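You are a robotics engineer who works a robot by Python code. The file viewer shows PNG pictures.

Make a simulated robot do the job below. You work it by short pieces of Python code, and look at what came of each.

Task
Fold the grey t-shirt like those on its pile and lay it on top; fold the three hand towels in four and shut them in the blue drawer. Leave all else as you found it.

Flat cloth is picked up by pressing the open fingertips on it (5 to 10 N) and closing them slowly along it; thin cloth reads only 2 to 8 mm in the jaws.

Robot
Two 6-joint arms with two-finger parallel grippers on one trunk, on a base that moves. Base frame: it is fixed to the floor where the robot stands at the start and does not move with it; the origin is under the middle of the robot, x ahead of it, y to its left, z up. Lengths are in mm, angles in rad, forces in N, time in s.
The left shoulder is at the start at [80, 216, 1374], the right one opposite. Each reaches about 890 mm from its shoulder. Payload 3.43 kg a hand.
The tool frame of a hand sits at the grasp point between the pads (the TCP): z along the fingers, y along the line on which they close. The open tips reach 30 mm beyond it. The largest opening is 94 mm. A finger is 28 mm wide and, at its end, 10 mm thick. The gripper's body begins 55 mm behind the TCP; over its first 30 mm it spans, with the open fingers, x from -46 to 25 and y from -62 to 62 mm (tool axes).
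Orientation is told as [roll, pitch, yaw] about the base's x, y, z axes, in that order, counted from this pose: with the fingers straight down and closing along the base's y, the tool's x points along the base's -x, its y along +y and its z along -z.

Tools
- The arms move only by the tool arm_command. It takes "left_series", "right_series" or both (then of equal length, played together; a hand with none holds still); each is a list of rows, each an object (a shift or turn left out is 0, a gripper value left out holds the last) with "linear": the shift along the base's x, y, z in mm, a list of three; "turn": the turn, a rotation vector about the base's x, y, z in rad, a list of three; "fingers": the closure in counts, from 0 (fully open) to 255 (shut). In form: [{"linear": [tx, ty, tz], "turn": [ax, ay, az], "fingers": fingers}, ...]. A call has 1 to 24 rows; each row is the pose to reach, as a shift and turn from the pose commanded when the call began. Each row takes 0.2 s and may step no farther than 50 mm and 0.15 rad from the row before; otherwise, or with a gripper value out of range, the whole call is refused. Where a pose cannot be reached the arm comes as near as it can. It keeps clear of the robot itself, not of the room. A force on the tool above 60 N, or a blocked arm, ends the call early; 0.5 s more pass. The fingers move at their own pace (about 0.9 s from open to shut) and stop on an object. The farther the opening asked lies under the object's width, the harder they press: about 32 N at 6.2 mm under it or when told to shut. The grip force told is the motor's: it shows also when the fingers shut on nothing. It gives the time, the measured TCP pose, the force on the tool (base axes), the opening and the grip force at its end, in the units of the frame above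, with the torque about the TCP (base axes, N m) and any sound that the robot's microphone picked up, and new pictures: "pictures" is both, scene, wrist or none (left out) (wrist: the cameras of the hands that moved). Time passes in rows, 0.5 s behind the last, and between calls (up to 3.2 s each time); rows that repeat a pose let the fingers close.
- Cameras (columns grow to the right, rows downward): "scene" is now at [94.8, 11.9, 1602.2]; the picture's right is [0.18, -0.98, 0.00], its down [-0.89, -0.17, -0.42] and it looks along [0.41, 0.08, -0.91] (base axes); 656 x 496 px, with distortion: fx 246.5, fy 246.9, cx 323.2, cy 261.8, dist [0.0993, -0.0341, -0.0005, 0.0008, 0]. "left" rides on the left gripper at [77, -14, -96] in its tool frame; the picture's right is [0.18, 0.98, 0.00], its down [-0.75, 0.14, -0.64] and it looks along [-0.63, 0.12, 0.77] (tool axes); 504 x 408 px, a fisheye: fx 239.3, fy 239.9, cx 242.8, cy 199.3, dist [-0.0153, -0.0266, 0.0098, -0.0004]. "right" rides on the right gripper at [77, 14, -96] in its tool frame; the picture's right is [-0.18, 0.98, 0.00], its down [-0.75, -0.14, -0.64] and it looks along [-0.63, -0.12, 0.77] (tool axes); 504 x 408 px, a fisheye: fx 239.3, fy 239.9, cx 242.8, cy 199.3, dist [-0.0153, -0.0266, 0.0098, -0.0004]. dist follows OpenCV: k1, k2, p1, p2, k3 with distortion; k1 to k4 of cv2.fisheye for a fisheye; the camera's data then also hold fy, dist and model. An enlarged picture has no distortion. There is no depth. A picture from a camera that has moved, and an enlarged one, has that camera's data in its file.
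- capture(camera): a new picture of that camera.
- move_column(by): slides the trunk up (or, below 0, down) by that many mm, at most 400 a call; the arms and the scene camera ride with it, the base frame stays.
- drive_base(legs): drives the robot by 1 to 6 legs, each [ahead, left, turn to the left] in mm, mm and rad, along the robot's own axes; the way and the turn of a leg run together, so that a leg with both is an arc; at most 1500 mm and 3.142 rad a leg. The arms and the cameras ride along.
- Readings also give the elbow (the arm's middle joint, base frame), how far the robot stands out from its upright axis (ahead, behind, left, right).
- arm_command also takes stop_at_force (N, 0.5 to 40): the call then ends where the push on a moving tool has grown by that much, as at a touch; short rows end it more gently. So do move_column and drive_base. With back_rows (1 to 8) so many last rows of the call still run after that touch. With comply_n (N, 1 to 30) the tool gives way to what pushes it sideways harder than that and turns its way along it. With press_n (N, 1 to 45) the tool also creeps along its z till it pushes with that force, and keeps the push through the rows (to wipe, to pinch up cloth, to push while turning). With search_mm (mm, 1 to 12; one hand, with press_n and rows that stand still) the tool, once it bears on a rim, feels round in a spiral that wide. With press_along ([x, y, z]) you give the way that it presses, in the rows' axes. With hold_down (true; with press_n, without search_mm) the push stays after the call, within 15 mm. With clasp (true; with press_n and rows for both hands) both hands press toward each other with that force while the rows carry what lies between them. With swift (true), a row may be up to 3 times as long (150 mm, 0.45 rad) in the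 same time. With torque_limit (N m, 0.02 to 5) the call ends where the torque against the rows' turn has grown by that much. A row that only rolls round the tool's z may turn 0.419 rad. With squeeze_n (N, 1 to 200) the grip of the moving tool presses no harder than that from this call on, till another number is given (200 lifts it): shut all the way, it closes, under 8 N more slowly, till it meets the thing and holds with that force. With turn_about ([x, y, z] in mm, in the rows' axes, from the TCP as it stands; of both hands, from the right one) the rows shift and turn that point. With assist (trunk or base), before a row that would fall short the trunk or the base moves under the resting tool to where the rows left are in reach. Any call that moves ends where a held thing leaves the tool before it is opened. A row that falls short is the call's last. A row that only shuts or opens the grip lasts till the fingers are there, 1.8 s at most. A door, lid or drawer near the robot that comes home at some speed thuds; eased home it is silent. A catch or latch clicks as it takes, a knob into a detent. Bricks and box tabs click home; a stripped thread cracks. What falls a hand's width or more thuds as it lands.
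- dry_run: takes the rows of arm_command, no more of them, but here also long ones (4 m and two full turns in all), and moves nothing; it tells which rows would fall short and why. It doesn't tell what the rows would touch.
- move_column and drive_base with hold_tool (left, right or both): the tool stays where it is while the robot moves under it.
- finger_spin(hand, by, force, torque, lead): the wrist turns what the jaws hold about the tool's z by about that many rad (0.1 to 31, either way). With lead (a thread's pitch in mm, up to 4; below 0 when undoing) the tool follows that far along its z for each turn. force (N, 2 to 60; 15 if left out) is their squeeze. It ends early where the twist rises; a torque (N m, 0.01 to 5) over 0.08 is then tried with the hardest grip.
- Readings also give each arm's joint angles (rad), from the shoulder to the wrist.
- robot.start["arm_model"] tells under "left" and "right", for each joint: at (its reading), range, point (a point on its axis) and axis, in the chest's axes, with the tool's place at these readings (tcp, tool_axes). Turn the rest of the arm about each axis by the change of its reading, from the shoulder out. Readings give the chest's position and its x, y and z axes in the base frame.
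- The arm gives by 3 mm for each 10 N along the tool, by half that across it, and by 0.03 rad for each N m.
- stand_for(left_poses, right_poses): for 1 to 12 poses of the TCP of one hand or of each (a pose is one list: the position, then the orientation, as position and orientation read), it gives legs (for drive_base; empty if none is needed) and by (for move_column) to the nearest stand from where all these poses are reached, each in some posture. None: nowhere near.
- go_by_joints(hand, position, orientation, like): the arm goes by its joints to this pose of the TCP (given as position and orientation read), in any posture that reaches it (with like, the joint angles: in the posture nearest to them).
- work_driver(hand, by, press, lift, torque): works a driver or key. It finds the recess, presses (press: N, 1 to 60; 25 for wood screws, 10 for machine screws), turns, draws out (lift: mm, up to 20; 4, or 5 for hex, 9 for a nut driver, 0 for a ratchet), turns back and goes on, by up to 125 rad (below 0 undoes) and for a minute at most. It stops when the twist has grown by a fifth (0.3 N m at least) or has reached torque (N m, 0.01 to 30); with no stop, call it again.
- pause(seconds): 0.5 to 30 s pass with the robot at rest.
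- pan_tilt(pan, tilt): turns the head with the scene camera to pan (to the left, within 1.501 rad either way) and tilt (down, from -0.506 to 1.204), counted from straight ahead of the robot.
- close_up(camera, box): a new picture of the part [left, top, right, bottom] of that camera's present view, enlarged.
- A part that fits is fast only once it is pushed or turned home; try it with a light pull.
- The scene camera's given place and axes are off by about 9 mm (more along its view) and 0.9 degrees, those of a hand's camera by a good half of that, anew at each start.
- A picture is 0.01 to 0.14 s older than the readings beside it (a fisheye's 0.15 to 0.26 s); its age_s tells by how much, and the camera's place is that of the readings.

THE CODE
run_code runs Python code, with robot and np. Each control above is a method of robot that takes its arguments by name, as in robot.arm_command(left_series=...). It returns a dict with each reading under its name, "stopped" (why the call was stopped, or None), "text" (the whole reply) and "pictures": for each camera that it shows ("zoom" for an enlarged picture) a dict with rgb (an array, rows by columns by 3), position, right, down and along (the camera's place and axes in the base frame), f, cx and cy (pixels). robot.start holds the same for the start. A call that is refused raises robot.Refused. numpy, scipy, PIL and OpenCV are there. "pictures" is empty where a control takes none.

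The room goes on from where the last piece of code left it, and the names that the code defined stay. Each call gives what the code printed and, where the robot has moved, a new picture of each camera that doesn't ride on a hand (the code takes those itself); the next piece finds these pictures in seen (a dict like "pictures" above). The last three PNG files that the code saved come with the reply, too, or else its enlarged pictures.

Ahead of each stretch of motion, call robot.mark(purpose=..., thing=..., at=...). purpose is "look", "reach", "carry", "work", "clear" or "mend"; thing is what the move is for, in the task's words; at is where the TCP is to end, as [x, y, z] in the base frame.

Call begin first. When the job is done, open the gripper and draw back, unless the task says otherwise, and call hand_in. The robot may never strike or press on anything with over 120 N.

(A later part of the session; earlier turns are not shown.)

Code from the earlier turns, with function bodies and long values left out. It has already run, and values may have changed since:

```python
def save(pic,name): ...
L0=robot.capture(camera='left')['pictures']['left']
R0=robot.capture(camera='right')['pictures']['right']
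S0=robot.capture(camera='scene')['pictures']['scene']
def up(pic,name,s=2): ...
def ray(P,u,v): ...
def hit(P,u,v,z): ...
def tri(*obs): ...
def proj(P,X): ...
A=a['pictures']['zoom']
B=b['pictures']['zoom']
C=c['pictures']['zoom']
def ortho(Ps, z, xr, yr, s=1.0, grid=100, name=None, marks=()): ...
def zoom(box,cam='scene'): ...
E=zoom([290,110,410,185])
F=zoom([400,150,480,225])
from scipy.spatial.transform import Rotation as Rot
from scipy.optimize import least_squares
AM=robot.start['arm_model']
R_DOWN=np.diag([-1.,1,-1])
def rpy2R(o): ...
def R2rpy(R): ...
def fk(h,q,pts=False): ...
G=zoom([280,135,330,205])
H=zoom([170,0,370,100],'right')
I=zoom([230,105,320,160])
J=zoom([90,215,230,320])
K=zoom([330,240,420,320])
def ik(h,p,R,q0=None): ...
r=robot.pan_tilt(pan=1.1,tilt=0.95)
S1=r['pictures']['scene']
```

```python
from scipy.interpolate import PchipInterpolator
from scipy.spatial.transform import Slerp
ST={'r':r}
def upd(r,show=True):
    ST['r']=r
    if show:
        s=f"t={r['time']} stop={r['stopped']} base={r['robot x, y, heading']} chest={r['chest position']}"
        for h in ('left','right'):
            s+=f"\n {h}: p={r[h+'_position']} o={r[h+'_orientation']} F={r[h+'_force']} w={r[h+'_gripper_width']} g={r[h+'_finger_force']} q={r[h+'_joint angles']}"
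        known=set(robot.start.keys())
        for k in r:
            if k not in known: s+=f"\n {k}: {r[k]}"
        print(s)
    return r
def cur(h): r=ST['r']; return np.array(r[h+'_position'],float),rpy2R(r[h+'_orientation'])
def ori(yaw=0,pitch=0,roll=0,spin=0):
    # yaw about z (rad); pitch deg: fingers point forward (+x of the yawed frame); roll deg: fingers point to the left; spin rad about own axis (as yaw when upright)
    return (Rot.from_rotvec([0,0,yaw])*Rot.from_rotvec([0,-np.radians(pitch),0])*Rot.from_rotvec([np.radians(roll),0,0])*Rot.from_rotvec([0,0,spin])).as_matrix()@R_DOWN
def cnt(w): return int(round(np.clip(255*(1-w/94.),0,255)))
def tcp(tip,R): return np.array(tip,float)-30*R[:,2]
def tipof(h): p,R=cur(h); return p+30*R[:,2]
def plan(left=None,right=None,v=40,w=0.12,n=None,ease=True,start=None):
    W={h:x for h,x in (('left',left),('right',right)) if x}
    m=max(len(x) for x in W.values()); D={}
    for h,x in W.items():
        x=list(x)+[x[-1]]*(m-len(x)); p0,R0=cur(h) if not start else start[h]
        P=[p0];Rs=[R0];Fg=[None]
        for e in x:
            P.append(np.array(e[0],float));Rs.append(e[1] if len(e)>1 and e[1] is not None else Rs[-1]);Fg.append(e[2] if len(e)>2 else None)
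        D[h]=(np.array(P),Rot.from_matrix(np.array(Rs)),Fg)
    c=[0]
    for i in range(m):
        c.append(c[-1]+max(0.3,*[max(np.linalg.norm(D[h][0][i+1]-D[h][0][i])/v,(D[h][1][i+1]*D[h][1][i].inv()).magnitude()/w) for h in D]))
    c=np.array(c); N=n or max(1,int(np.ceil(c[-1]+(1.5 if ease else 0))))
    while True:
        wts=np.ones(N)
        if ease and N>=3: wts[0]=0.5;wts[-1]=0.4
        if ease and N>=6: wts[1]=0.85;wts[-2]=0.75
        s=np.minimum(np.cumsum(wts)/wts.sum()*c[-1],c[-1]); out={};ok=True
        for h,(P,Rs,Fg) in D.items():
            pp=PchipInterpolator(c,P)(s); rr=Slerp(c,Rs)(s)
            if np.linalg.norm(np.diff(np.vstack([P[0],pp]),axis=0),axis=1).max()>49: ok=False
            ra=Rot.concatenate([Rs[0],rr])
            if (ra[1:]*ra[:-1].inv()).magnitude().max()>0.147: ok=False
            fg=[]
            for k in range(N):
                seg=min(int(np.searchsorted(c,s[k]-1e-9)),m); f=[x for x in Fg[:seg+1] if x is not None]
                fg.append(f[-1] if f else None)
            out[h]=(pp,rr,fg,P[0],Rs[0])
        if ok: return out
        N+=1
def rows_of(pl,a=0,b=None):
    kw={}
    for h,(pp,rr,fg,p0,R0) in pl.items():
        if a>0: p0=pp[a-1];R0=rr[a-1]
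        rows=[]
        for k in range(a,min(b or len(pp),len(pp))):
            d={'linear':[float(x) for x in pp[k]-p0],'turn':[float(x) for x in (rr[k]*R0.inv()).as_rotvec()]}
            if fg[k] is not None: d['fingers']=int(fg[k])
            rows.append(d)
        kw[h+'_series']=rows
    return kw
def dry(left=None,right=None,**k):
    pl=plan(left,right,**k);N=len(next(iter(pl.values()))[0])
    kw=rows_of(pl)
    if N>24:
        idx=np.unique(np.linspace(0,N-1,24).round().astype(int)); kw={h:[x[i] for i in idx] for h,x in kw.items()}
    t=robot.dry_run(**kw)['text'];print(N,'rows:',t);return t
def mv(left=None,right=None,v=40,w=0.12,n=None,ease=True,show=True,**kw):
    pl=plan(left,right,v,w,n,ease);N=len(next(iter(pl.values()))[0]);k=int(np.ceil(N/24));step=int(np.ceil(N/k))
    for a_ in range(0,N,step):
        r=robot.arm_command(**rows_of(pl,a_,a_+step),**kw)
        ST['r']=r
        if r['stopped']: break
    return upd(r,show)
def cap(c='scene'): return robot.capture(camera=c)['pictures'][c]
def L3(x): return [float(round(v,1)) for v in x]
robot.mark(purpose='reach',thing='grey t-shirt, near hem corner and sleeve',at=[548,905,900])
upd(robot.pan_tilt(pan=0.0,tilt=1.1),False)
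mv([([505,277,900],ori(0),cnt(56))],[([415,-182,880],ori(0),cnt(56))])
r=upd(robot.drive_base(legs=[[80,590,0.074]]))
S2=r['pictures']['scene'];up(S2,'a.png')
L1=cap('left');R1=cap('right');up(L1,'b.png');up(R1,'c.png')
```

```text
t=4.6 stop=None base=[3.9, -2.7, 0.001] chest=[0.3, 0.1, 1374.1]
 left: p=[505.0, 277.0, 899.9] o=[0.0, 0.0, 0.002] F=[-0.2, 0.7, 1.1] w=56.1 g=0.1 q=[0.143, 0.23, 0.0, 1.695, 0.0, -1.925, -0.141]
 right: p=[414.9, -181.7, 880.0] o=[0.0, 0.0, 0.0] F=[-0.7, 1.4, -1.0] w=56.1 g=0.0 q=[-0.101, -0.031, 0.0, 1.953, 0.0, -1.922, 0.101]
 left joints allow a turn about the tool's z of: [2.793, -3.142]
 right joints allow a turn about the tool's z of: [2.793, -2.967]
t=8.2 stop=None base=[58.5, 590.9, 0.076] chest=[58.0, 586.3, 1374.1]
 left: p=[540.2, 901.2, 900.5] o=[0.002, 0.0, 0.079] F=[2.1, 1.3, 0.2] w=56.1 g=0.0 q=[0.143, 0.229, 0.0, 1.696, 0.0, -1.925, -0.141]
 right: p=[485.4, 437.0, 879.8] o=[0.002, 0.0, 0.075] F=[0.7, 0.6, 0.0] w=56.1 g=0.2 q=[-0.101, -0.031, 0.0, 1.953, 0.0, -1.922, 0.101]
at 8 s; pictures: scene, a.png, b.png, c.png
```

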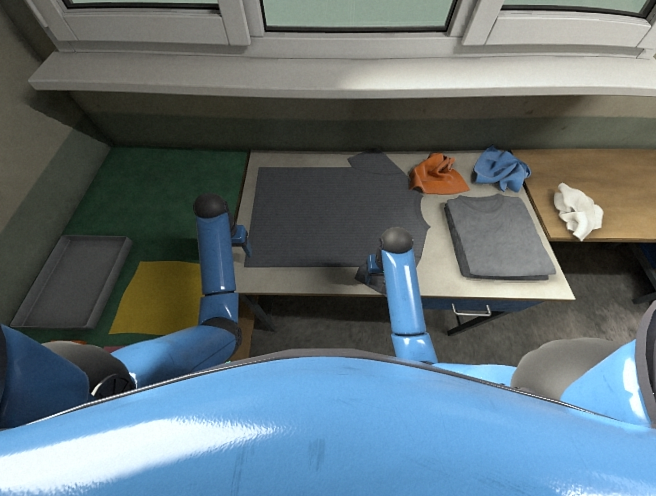

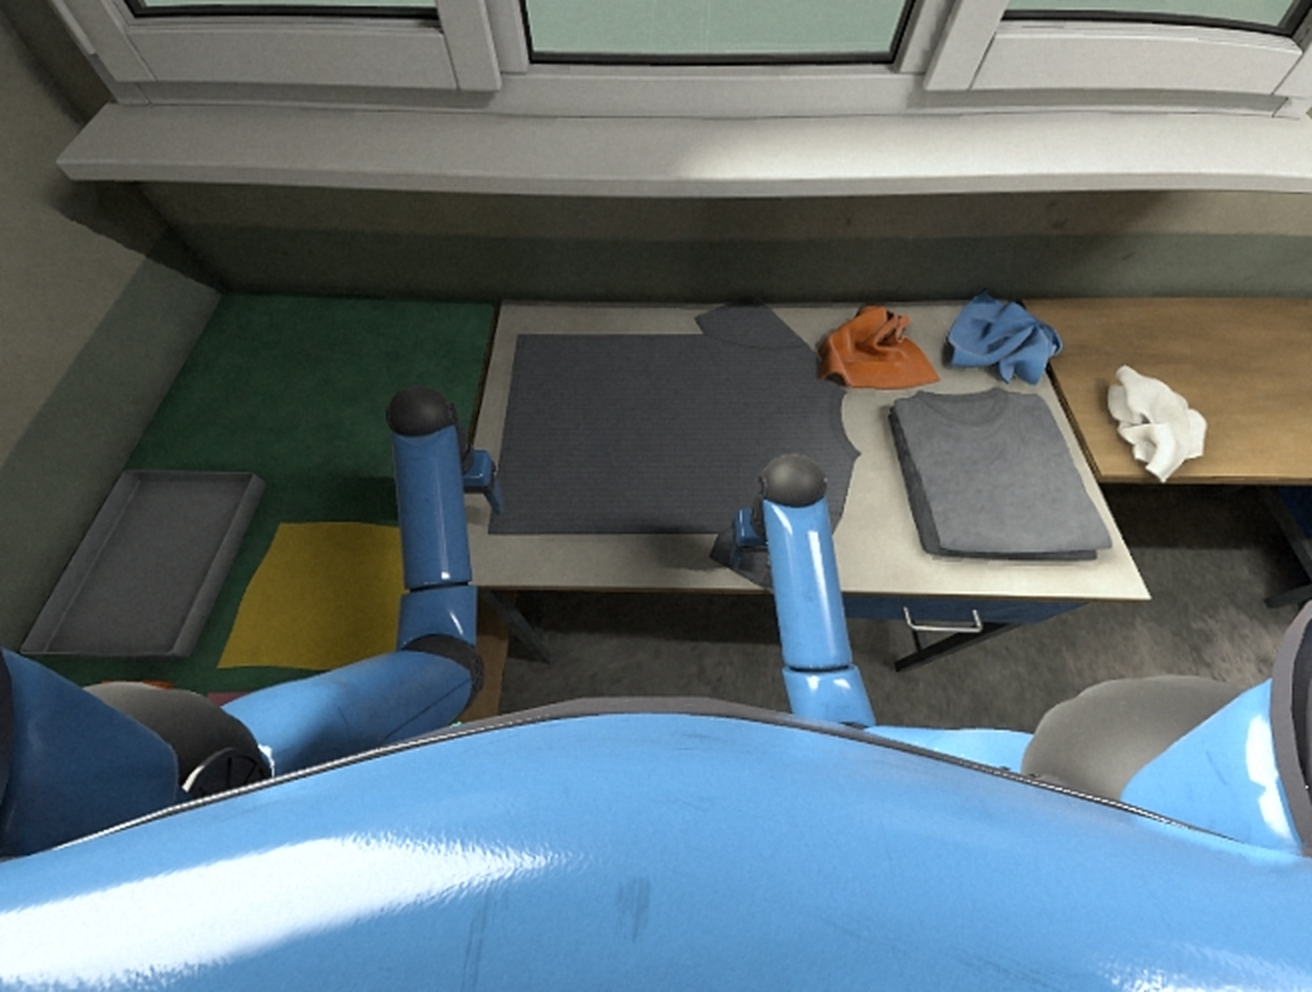

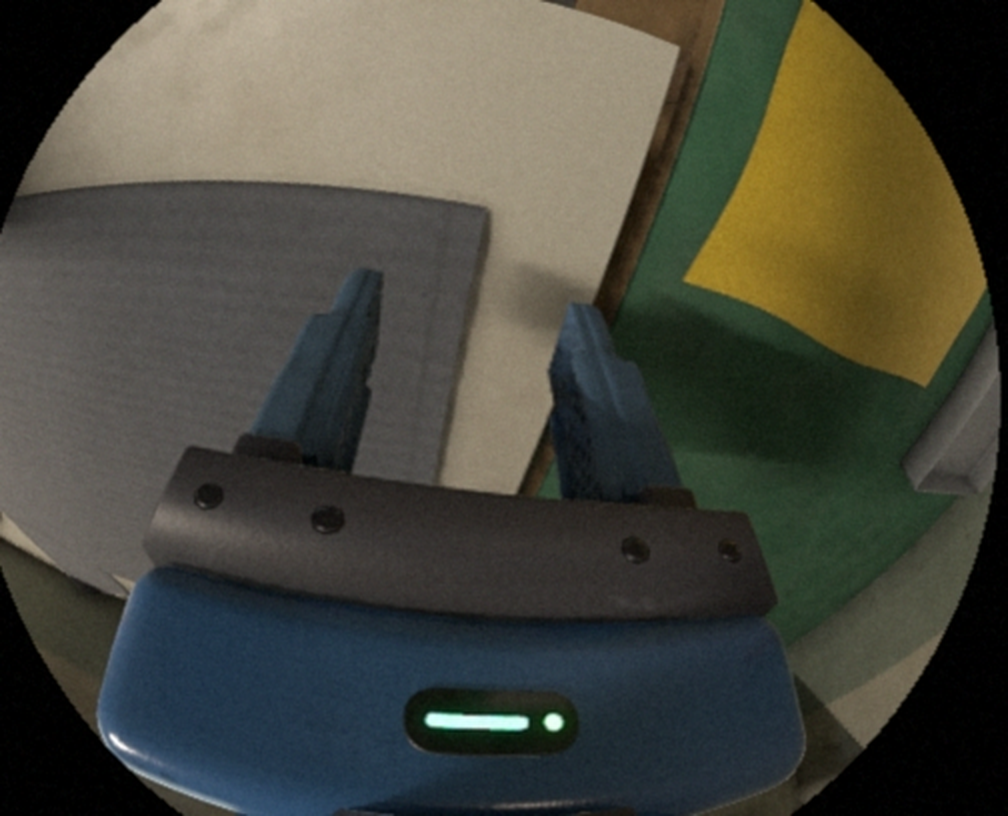

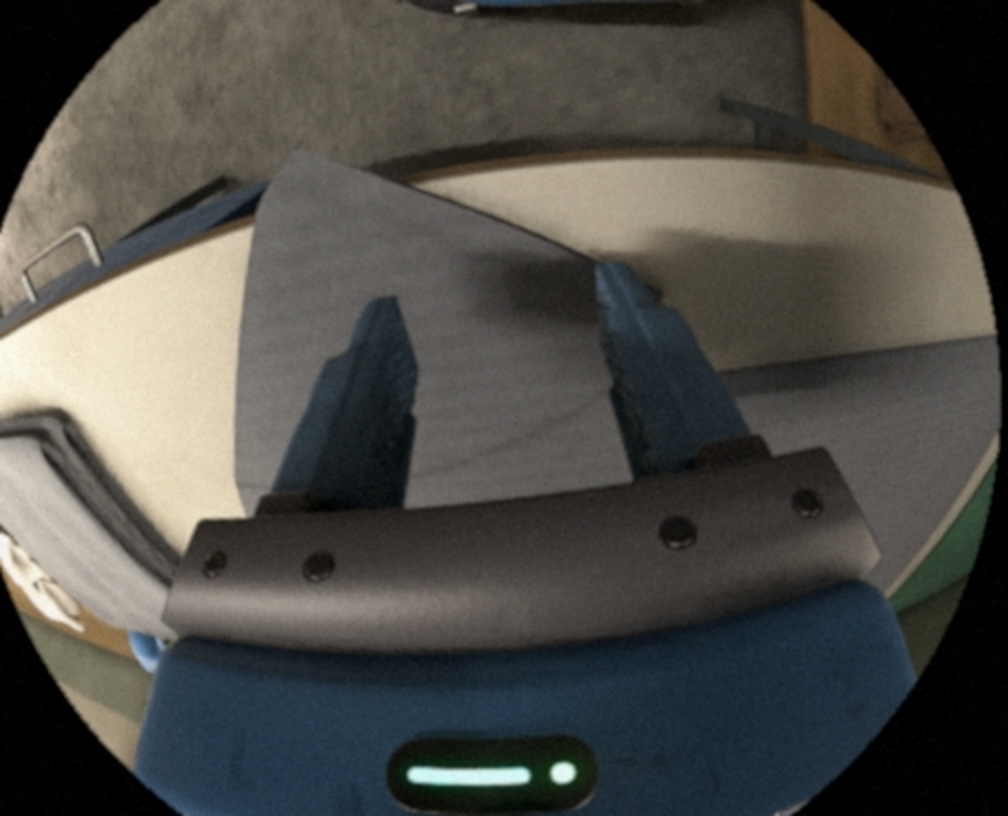

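```python
A2=zoom([235,135,445,305]);save(A2,'a.png')
B2=zoom([420,140,590,300]);save(B2,'b.png')
print('hem near',tri((A,122,325),(S2,489/2,532/2),(L1,488/2,208/2),(L0,982/2,435/2)))
print('hem near hands',tri((L1,488/2,208/2),(L0,982/2,435/2)))
print('hem far',tri((A,243,103),(S2,519/2,335/2)))
print('table near-left',tri((A,54,375),(L1,679/2,46/2)))
print('sleeve tip',tri((L0,690/2,188/2),(R1,301/2,149/2)))
print('table near-right',tri((R0,369/2,425/2),(S2,1150/2,598/2)))
print('table far-left',tri((A,241,65),(S2,503/2,300/2)))
print('sill',tri((S1,679/2,97/2),(S2,57/2,163/2)))
_=ortho([S2,A2,B2],785,(300,1250),(-450,1150),0.9,name='c.png')
```

```text
hem near (array([524.3, 902.9, 797.6]), [7.7, 6.5, 6.5, 6.7])
hem near hands (array([524.4, 896.8, 792.6]), [0.4, 0.4])
hem far (array([1005.9,  939.1,  808.2]), [0.7, 0.7])
table near-left (array([423. , 951. , 804.6]), [4.8, 4.8])
sleeve tip (array([429.5, 366.2, 779.1]), [2.6, 2.6])
table near-right (array([ 497.3, -203.5,  783.8]), [1.9, 1.9])
table far-left (array([1111.1,  995.6,  804.6]), [2.6, 2.6])
sill (array([ 864.6, 1460.7, 1185.1]), [0.9, 0.9])
at 8 s; pictures: a.png, b.png, c.png
```

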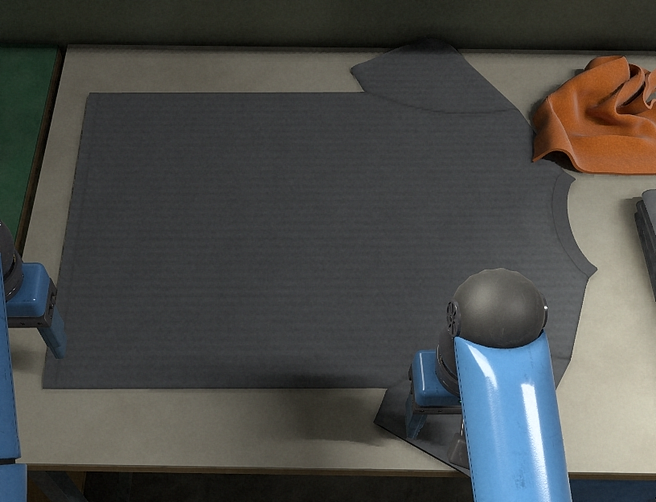

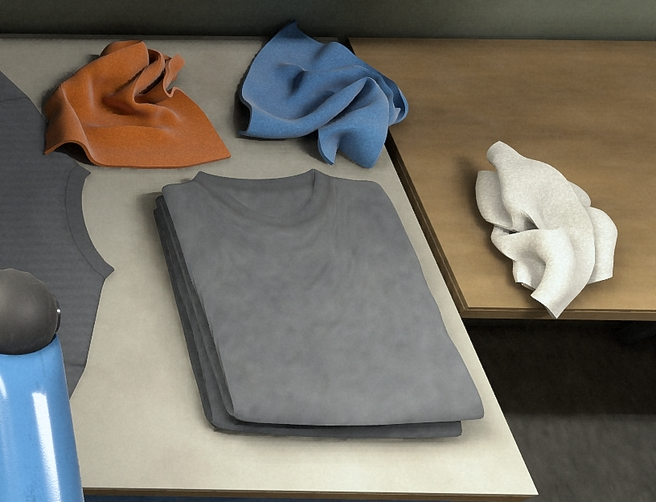

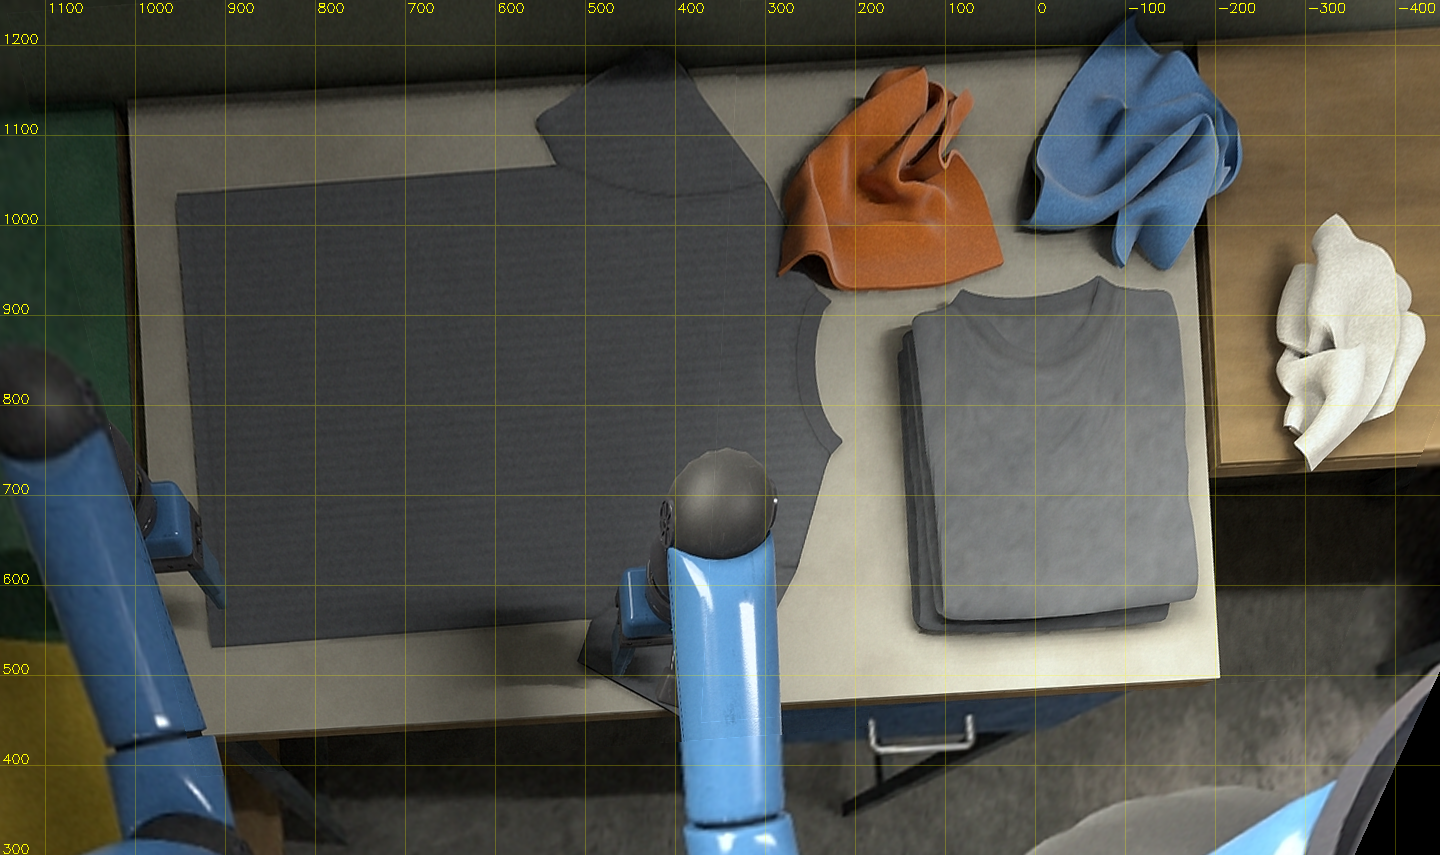

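```python
_=ortho([L1],794,(400,700),(750,1050),2.5,grid=50,name='a.png')
_=ortho([R1],794,(380,680),(230,560),2.5,grid=50,name='b.png')
print(hit(L1,488/2,208/2,794),hit(L1,679/2,46/2,794),hit(L1,200/2,182/2,794),hit(R1,720/2,372/2,794),hit(R1,990/2,337/2,794))
```

```text
[524.40798744 896.64793554 794.        ] [425.01082109 951.44586082 794.        ] [534.44613102 757.80790135 794.        ] [553.85898595 552.09533075 794.        ] [539.64952259 826.84627649 794.        ]
at 8 s; pictures: a.png, b.png
```

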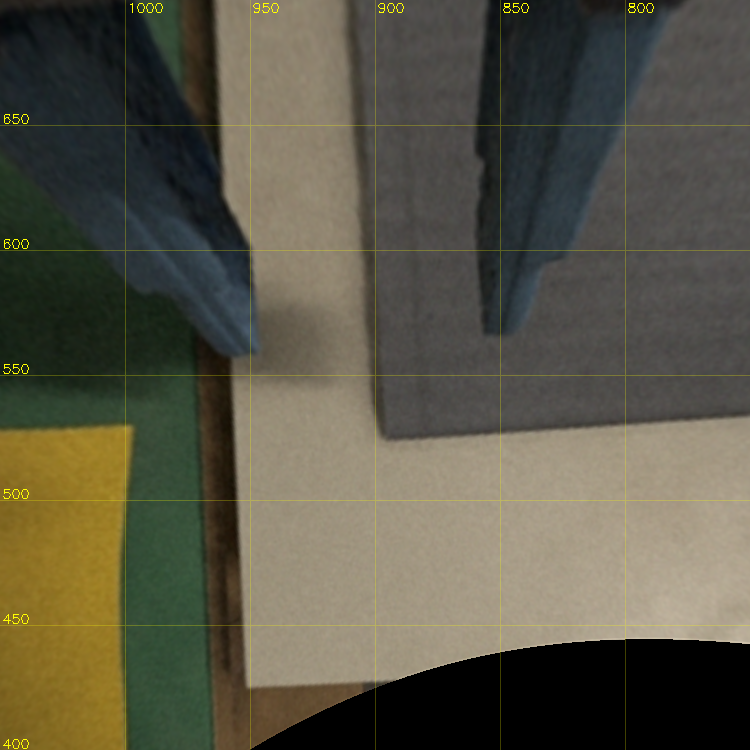

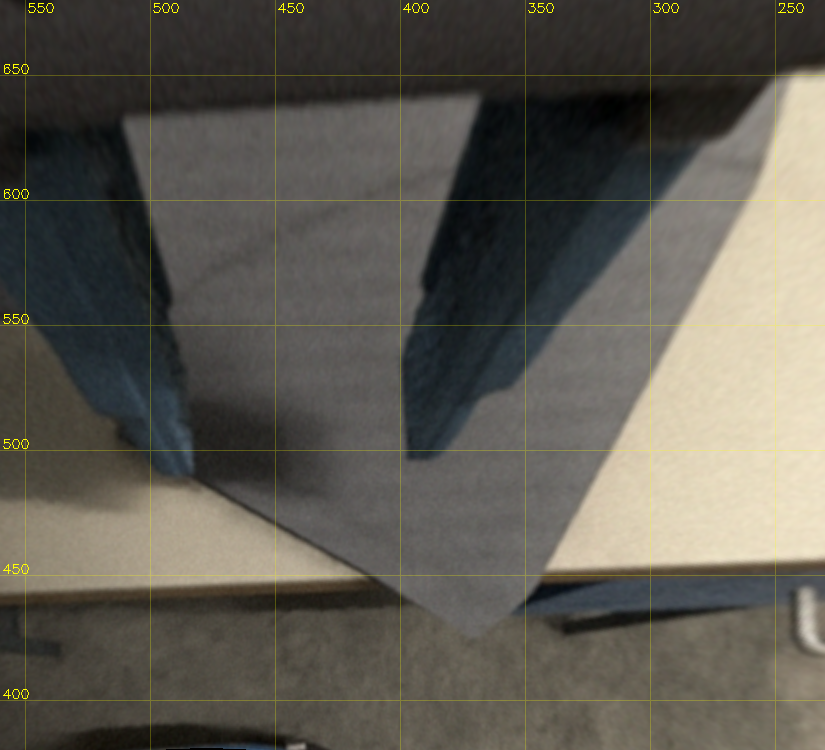

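```python
TH=0.073
robot.mark(purpose='reach',thing='grey t-shirt, near hem corner and sleeve',at=[548,858,825])
mv([([548,858,842],ori(TH))],[([486,386,842],ori(TH))],v=30)
def still(hs,n,fingers=None):
    return {h+'_series':[({'linear':[0,0,0]} if fingers is None else {'linear':[0,0,0],'fingers':int(fingers[i] if hasattr(fingers,'__len__') else fingers)}) for i in range(n)] for h in hs}
r=upd(robot.arm_command(**still(['left','right'],10),press_n=7))
print(r['text'])
L2=cap('left');R2=cap('right');up(L2,'b.png');up(R2,'c.png')
```

```text
t=9.6 stop=None base=[58.5, 591.2, 0.076] chest=[58.0, 588.5, 1374.1]
 left: p=[548.1, 859.5, 841.4] o=[0.0, 0.0, 0.07] F=[0.0, -0.6, 1.3] w=56.1 g=0.0 q=[0.04, 0.206, 0.0, 1.541, 0.0, -1.749, -0.045]
 right: p=[485.6, 388.0, 842.3] o=[0.0, 0.0, 0.075] F=[-0.6, 1.3, -1.0] w=56.1 g=0.1 q=[0.051, -0.063, 0.0, 1.868, 0.0, -1.803, -0.051]
 left joints allow a turn about the tool's z of: [2.967, -2.967]
 right joints allow a turn about the tool's z of: [2.967, -2.967]
t=11.7 stop=None base=[58.5, 591.2, 0.076] chest=[57.0, 588.3, 1374.2]
 left: p=[547.7, 859.6, 832.6] o=[0.002, -0.002, 0.07] F=[1.2, 1.5, 5.1] w=56.1 g=0.0 q=[0.04, 0.204, 0.0, 1.515, 0.0, -1.717, -0.047]
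 right: p=[486.1, 387.2, 832.8] o=[0.0, -0.002, 0.075] F=[2.2, -0.8, 6.1] w=56.1 g=0.1 q=[0.052, -0.065, 0.0, 1.836, 0.0, -1.772, -0.052]
 left_mean force: [0.34, 1.11, 2.41]
 right_mean force: [1.38, -0.58, 3.6]
 left joints allow a turn about the tool's z of: [2.967, -2.967]
 right joints allow a turn about the tool's z of: [2.967, -2.967]
time: 11.7
left_position: [547.7, 859.6, 832.6]
left_orientation: [0.002, -0.002, 0.07]
left_force: [1.2, 1.5, 5.1]
left_mean force: [0.34, 1.11, 2.41]
left_moment: [-0.22, 0.23, 0.03]
left_gripper_width: 56.1
left_finger_force: 0.0
left_joint angles: [0.04, 0.204, 0.0, 1.515, 0.0, -1.717, -0.047]
left_elbow: [230.0, 822.0, 1027.0]
right_position: [486.1, 387.2, 832.8]
right_orientation: [0.0, -0.002, 0.075]
right_force: [2.2, -0.8, 6.1]
right_mean force: [1.38, -0.58, 3.6]
right_moment: [0.24, 0.2, 0.45]
right_gripper_width: 56.1
right_finger_force: 0.1
right_joint angles: [0.052, -0.065, 0.0, 1.836, 0.0, -1.772, -0.052]
right_elbow: [168.0, 380.0, 1010.0]
left joints allow a turn about the tool's z of: [2.967, -2.967]
right joints allow a turn about the tool's z of: [2.967, -2.967]
trunk travel left (down, up): [-706.0, 134.0]
robot x, y, heading: [58.5, 591.2, 0.076]
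stands out: [560.0, 350.0, 350.0, 360.0]
chest position: [57.0, 588.3, 1374.2]
chest axes: [[0.9971, 0.0758, 0.0007], [-0.0758, 0.9971, 0.0001], [-0.0007, -0.0001, 1.0]]
head pan, tilt: [-0.002, 1.098]
at 12 s; pictures: scene, b.png, c.png
```

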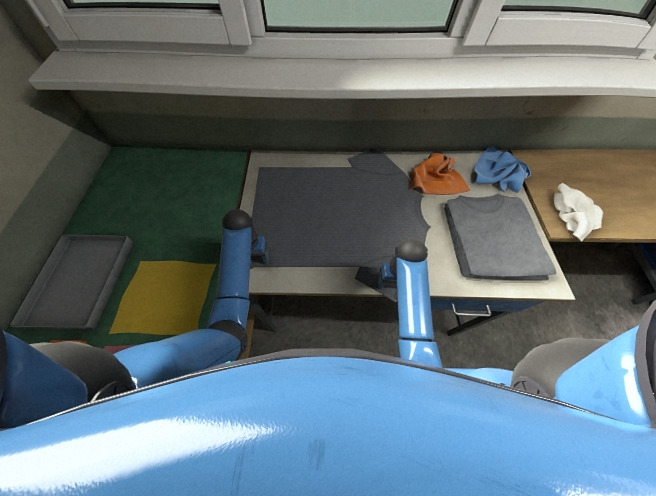

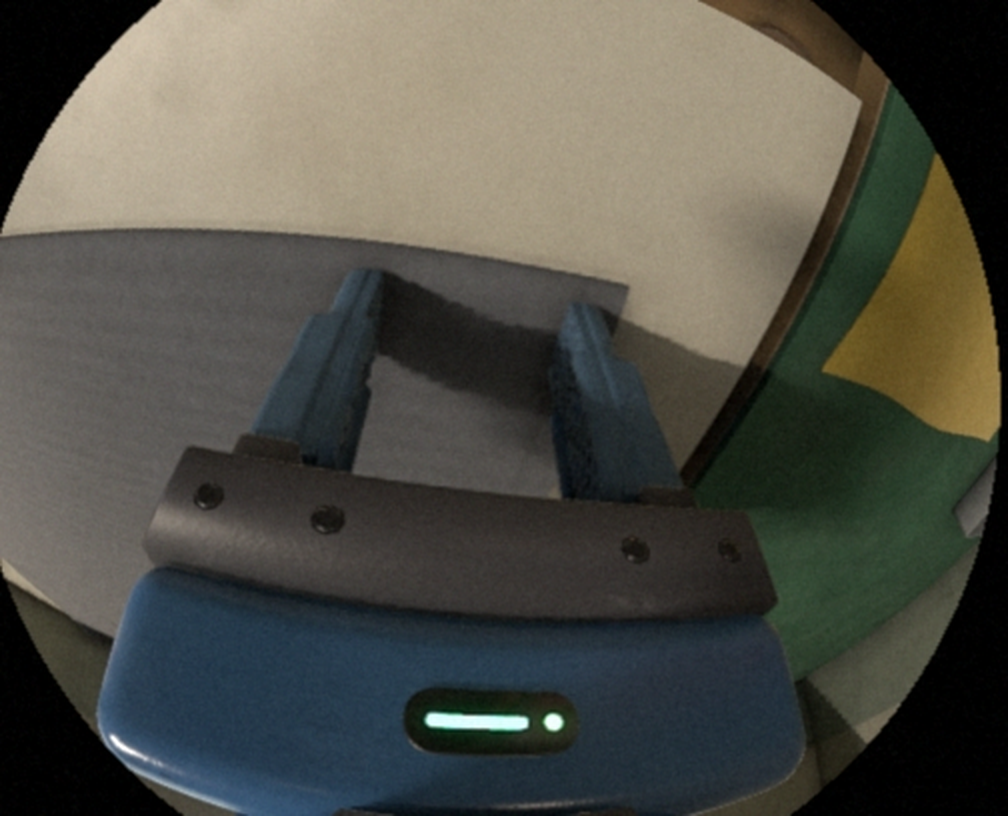

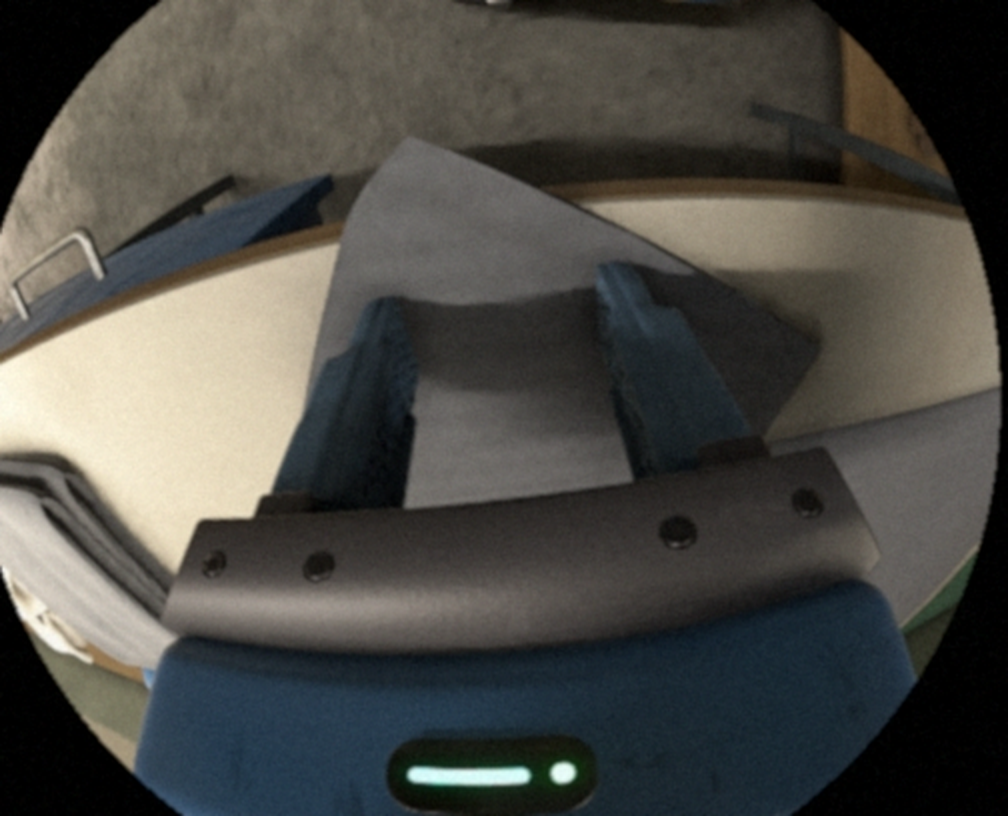

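```python
ZT=802
S3=cap()
robot.mark(purpose='work',thing='grey t-shirt, pinch the near side',at=[548,859,832])
def pinch(hs,w0,n=8,press=7,show=True):
    f=list(np.linspace(cnt(w0),255,n+1)[1:].round())+[255,255]
    return upd(robot.arm_command(**still(hs,len(f),f),press_n=press),show)
r=pinch(['left','right'],56)
L3_=cap('left');R3=cap('right');up(L3_,'b.png');up(R3,'c.png')
save(zoom([235,135,445,305]),'a.png')
```

```text
t=21.6 stop=None base=[58.5, 591.2, 0.076] chest=[56.7, 588.5, 1374.1]
 left: p=[548.2, 859.4, 832.5] o=[0.0, 0.0, 0.07] F=[0.1, 0.3, 5.1] w=6.3 g=4.6 q=[0.04, 0.208, 0.0, 1.51, 0.0, -1.719, -0.047]
 right: p=[486.1, 388.1, 832.6] o=[0.004, -0.007, 0.077] F=[-0.4, 0.7, 7.6] w=3.9 g=32.3 q=[0.052, -0.066, 0.0, 1.838, 0.003, -1.766, -0.052]
 left_mean force: [0.16, 0.44, 6.98]
 right_mean force: [0.12, 0.5, 6.87]
 left joints allow a turn about the tool's z of: [2.967, -2.967]
 right joints allow a turn about the tool's z of: [2.967, -2.967]
at 22 s; pictures: scene, b.png, c.png, a.png
```

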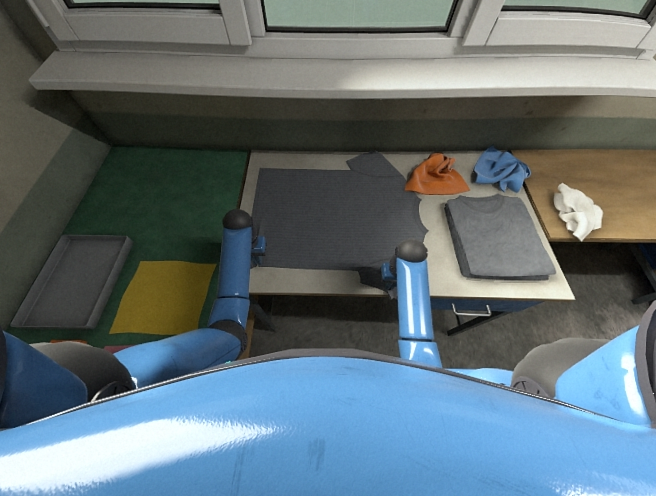

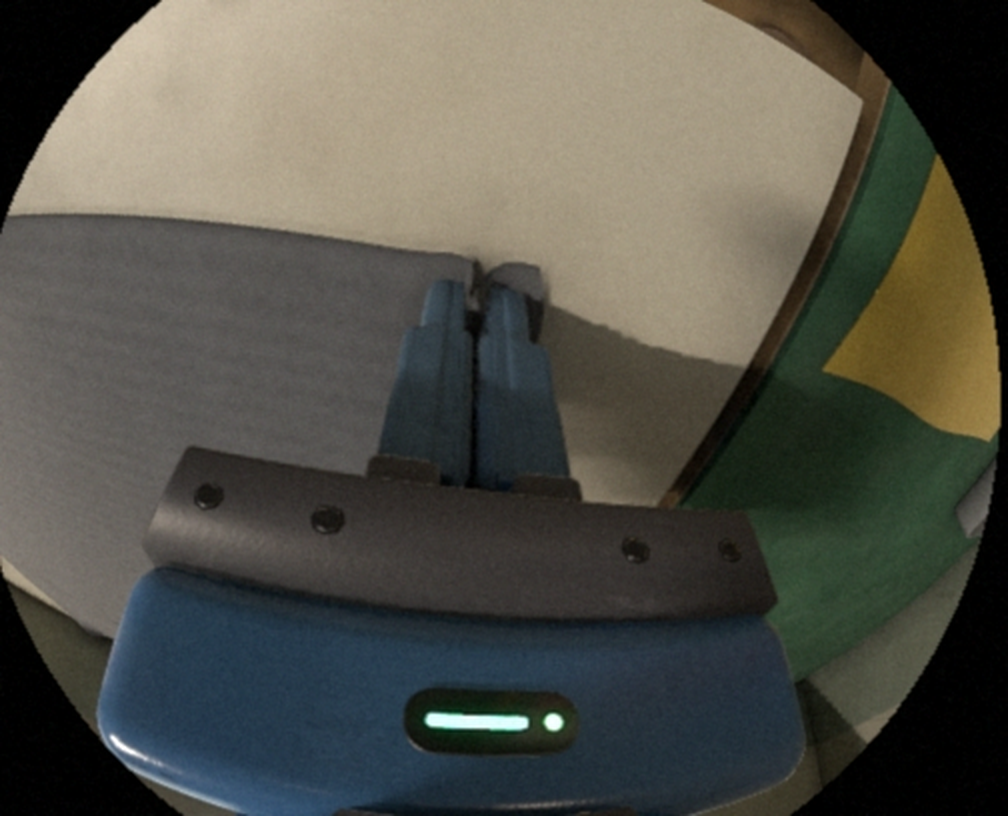

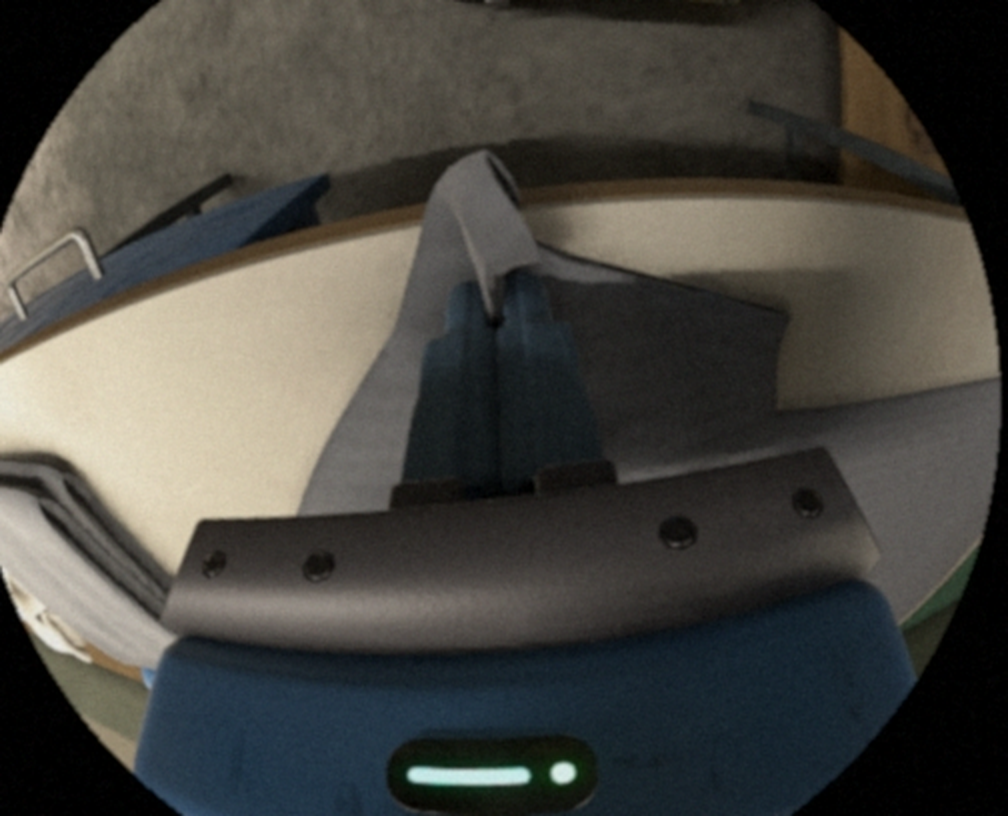

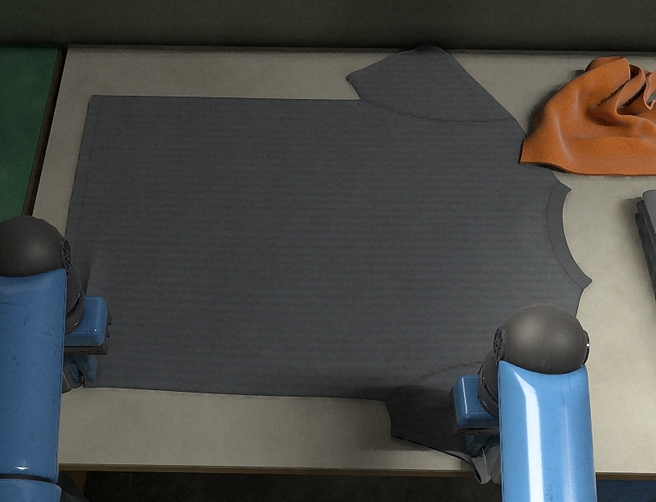

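```python
def corr(P,c):
    Q=dict(P);M=np.stack([P['right'],P['down'],P['along']],1)
    U,_,Vt=np.linalg.svd(M);M=U@Vt
    M2=M@Rot.from_rotvec(c[3:]).as_matrix()
    Q['position']=np.array(P['position'])+M@c[:3];Q['right'],Q['down'],Q['along']=M2[:,0],M2[:,1],M2[:,2];return Q
OBS={
'tnl':(802,[('s',A,54,375),('l',L1,679/2,46/2),('l',L2,862/2,102/2)]),
'tnr':(802,[('r',R0,369/2,425/2),('s',B2,537,494)]),
'tfl':(802,[('s',A,241,65),('s',A2,68,46)]),
'tfr':(802,[('s',B,410,68),('s',B2,337,38)]),
'hn':(803,[('s',A,122,325),('s',A2,42,388),('l',L1,488/2,208/2),('l',L2,628/2,286/2),('l',L0,982/2,435/2)]),
'hf':(803,[('s',A,243,103),('s',A2,89,93)]),
'nn':(803,[('s',A,599,276),('s',A2,597,269)]),
'nf':(803,[('s',A,612,203),('s',A2,575,180)]),
'af':(803,[('s',A,467,119),('s',A2,362,92)]),
'cl':(803,[('s',A,369,375),('s',A2,373,423),('l',L0,817/2,363/2),('r',R2,820/2,345/2)]),
'an':(803,[('s',A,390,349),('l',L0,773/2,411/2),('r',R2,764/2,441/2)]),
'hL':(None,[('s',B,175,413),('l',L0,286/2,154/2),('r',R0,905/2,246/2),('r',R1,97/2,264/2),('s',S2,907/2,608/2)]),
'hR':(None,[('s',B,253,423),('l',L0,151/2,164/2),('r',R0,775/2,255/2),('r',R1,31/2,300/2),('s',S2,975/2,610/2)]),
'pnl':(None,[('s',C,266,68),('s',B2,200,171)]),
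'pnr':(None,[('s',C,429,78),('s',B2,314,169)]),
'ptl':(None,[('s',C,195,83),('s',B2,164,187)]),
'ptr':(None,[('s',C,501,101),('s',B2,381,185)]),
'pbl':(None,[('s',C,163,390),('s',B2,238,420)]),
'pbr':(None,[('s',C,503,420),('s',B2,483,416)]),
'ocr':(None,[('s',E,335,325),('s',B2,231,156)]),
'wtip':(None,[('s',F,280,448),('s',B2,557,318)]),
'bench':(None,[('s',F,104,411),('s',B2,467,308)]),
}
names=list(OBS);X0=np.array([tri(*[o[1:] for o in OBS[n][1]])[0] for n in names])
def res(x):
    cs={'s':x[:6],'l':x[6:12],'r':x[12:18]};X=x[18:].reshape(-1,3);out=[]
    for k,sg in (('s',1),('l',.55),('r',.55)): out+=list(cs[k][:3]/(6*sg))+list(cs[k][3:]/(0.011*sg))
    for n,Xi in zip(names,X):
        z,ob=OBS[n]
        if z: out.append((Xi[2]-z)/1.0)
        for k,P,u,v in ob:
            o,d=ray(corr(P,cs[k]),u,v);dist=np.linalg.norm(Xi-o)
            out+=list(np.cross(Xi-o,d)/(1.2+dist*0.0015))
    return np.array(out)
sol=least_squares(res,np.r_[np.zeros(18),X0.ravel()],loss='soft_l1',x_scale=np.r_[np.tile([5,5,5,.01,.01,.01],3),np.full(X0.size,5)])
CS={'scene':sol.x[:6],'left':sol.x[6:12],'right':sol.x[12:18]}
np.set_printoptions(suppress=True,precision=3,linewidth=160)
print(CS,sol.cost)
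for n,Xi in zip(names,sol.x[18:].reshape(-1,3)):
    print(n,Xi.round(1),[round(float(np.linalg.norm(np.cross(Xi-ray(corr(P,CS[{'s':'scene','l':'left','r':'right'}[k]]),u,v)[0],ray(corr(P,CS[{'s':'scene','l':'left','r':'right'}[k]]),u,v)[1]))),1) for k,P,u,v in OBS[n][1]])
```

```text
{'scene': array([-0.031,  4.162, -5.581,  0.002,  0.004,  0.004]), 'left': array([ 4.534,  2.632, -5.406, -0.004,  0.006,  0.001]), 'right': array([-4.801,  2.428,  5.211, -0.   ,  0.002, -0.01 ])} 11.127654682993464
tnl [423.4 957.1 802.1] [0.7, 1.3, 1.5]
tnr [ 482.9 -196.8  801.9] [0.3, 0.9]
tfl [1116.4  993.5  802. ] [0.5, 0.3]
tfr [1180.  -161.5  802. ] [0.3, 0.3]
hn [520.8 903.  803.1] [0.8, 2.4, 1.4, 0.5, 0.9]
hf [1015.7  941.2  803. ] [0.3, 0.2]
nn [742.2 215.6 803. ] [1.1, 1.0]
nf [895.1 226.8 803. ] [0.5, 0.6]
af [1048.1  527.8  802.9] [2.1, 1.9]
cl [502.9 506.2 802.8] [0.7, 0.6, 0.8, 1.0]
an [550.  493.2 802.9] [2.6, 0.5, 0.9]
hL [469.4 135.6 709.9] [0.9, 0.5, 0.8, 0.2, 1.1]
hR [474.6  16.9 710.6] [2.2, 0.9, 1.3, 1.2, 0.8]
pnl [889.4  96.  823.5] [0.3, 0.3]
pnr [904.3 -51.4 822.6] [0.0, 0.1]
ptl [847.1 153.8 837.1] [0.6, 0.6]
ptr [ 868.6 -114.6  840.3] [1.2, 1.4]
pbl [533.8 122.  833.3] [0.1, 0.1]
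pbr [ 555.7 -140.5  832.3] [0.9, 1.1]
ocr [935.7  38.9 805.1] [0.4, 0.4]
wtip [ 710.3 -301.2  801.3] [0.0, 0.0]
bench [ 719.2 -201.5  799.3] [0.4, 0.5]
at 22 s; pictures: none, as the robot has not moved
```

```python
def cap(c='scene'): return corr(robot.capture(camera=c)['pictures'][c],CS[c])
def zoom(box,cam='scene'): return corr(robot.close_up(camera=cam,box=[float(x) for x in box])['pictures']['zoom'],CS[cam])
def zoomw(xr,yr,z=803,cam='scene',P=None):
    P=P or cap(cam)
    pts=[[x,y,z] for x in np.linspace(*xr,5) for y in np.linspace(*yr,5)]
    uv=proj(P,pts);h,w=P['rgb'].shape[:2];uv=uv[(uv[:,0]>-5000)]
    lo=np.maximum(uv.min(0)-3,0);hi=np.minimum(uv.max(0)+3,[w,h])
    return zoom([lo[0],lo[1],hi[0],hi[1]],cam)
def top(xr,yr,name='a.png',z=803,s=None,grid=50,marks=(),tiles=2,gain=1.0):
    P=cap();Ps=[P]
    xe=np.linspace(*xr,tiles+1);ye=np.linspace(*yr,tiles+1)
    for i in range(tiles):
        for j in range(tiles):
            try: Ps.append(zoomw((xe[i],xe[i+1]),(ye[j],ye[j+1]),z,P=P))
            except robot.Refused: pass
    if gain!=1.0:
        Ps=[dict(p,rgb=(255*(p['rgb']/255.)**(1/gain)).astype(np.uint8)) for p in Ps]
    s=s or min(1300/(yr[1]-yr[0]),950/(xr[1]-xr[0]))
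    ortho(Ps,z,xr,yr,s,grid,name,marks);return Ps
ed=np.array([np.cos(TH),np.sin(TH),0]);el=np.array([-np.sin(TH),np.cos(TH),0]);ez=np.array([0,0,1.])
pl_,_=cur('left');pr_,_=cur('right')
robot.mark(purpose='work',thing='grey t-shirt, slide it into reach',at=L3(pl_-150*ed+18*ez))
Lw=[(pl_-15*ed+12*ez,ori(TH)),(pl_-152*ed+18*ez+8*el,ori(TH))]
Rw=[(pr_-12*ed+12*ez,ori(TH)),(pr_-130*ed+18*ez+8*el,ori(TH))]
dry(Lw,Rw,v=20)
```

```text
10 rows: every row is in reach
at 22 s; pictures: scene
```

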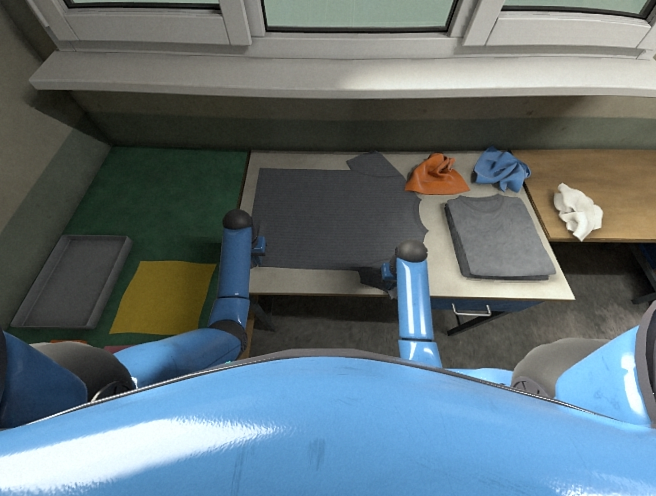

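```python
mv(Lw,Rw,v=20)
Ps=top((300,1200),(0,1050),'a.png',gain=1.4)
up(cap('left'),'b.png');up(cap('right'),'c.png')
```

```text
t=24.0 stop=None base=[58.5, 591.2, 0.076] chest=[57.8, 588.5, 1374.1]
 left: p=[395.2, 856.3, 848.1] o=[-0.003, -0.002, 0.078] F=[1.4, -1.1, 1.1] w=3.6 g=32.1 q=[0.096, -0.209, 0.0, 2.026, 0.003, -1.815, -0.093]
 right: p=[355.1, 386.1, 846.8] o=[-0.004, 0.007, 0.068] F=[1.7, 2.5, 0.8] w=3.9 g=31.8 q=[0.038, -0.426, 0.0, 2.185, -0.003, -1.766, -0.033]
 left joints allow a turn about the tool's z of: [2.793, -2.967]
 right joints allow a turn about the tool's z of: [2.967, -2.967]
at 24 s; pictures: scene, a.png, b.png, c.png
```

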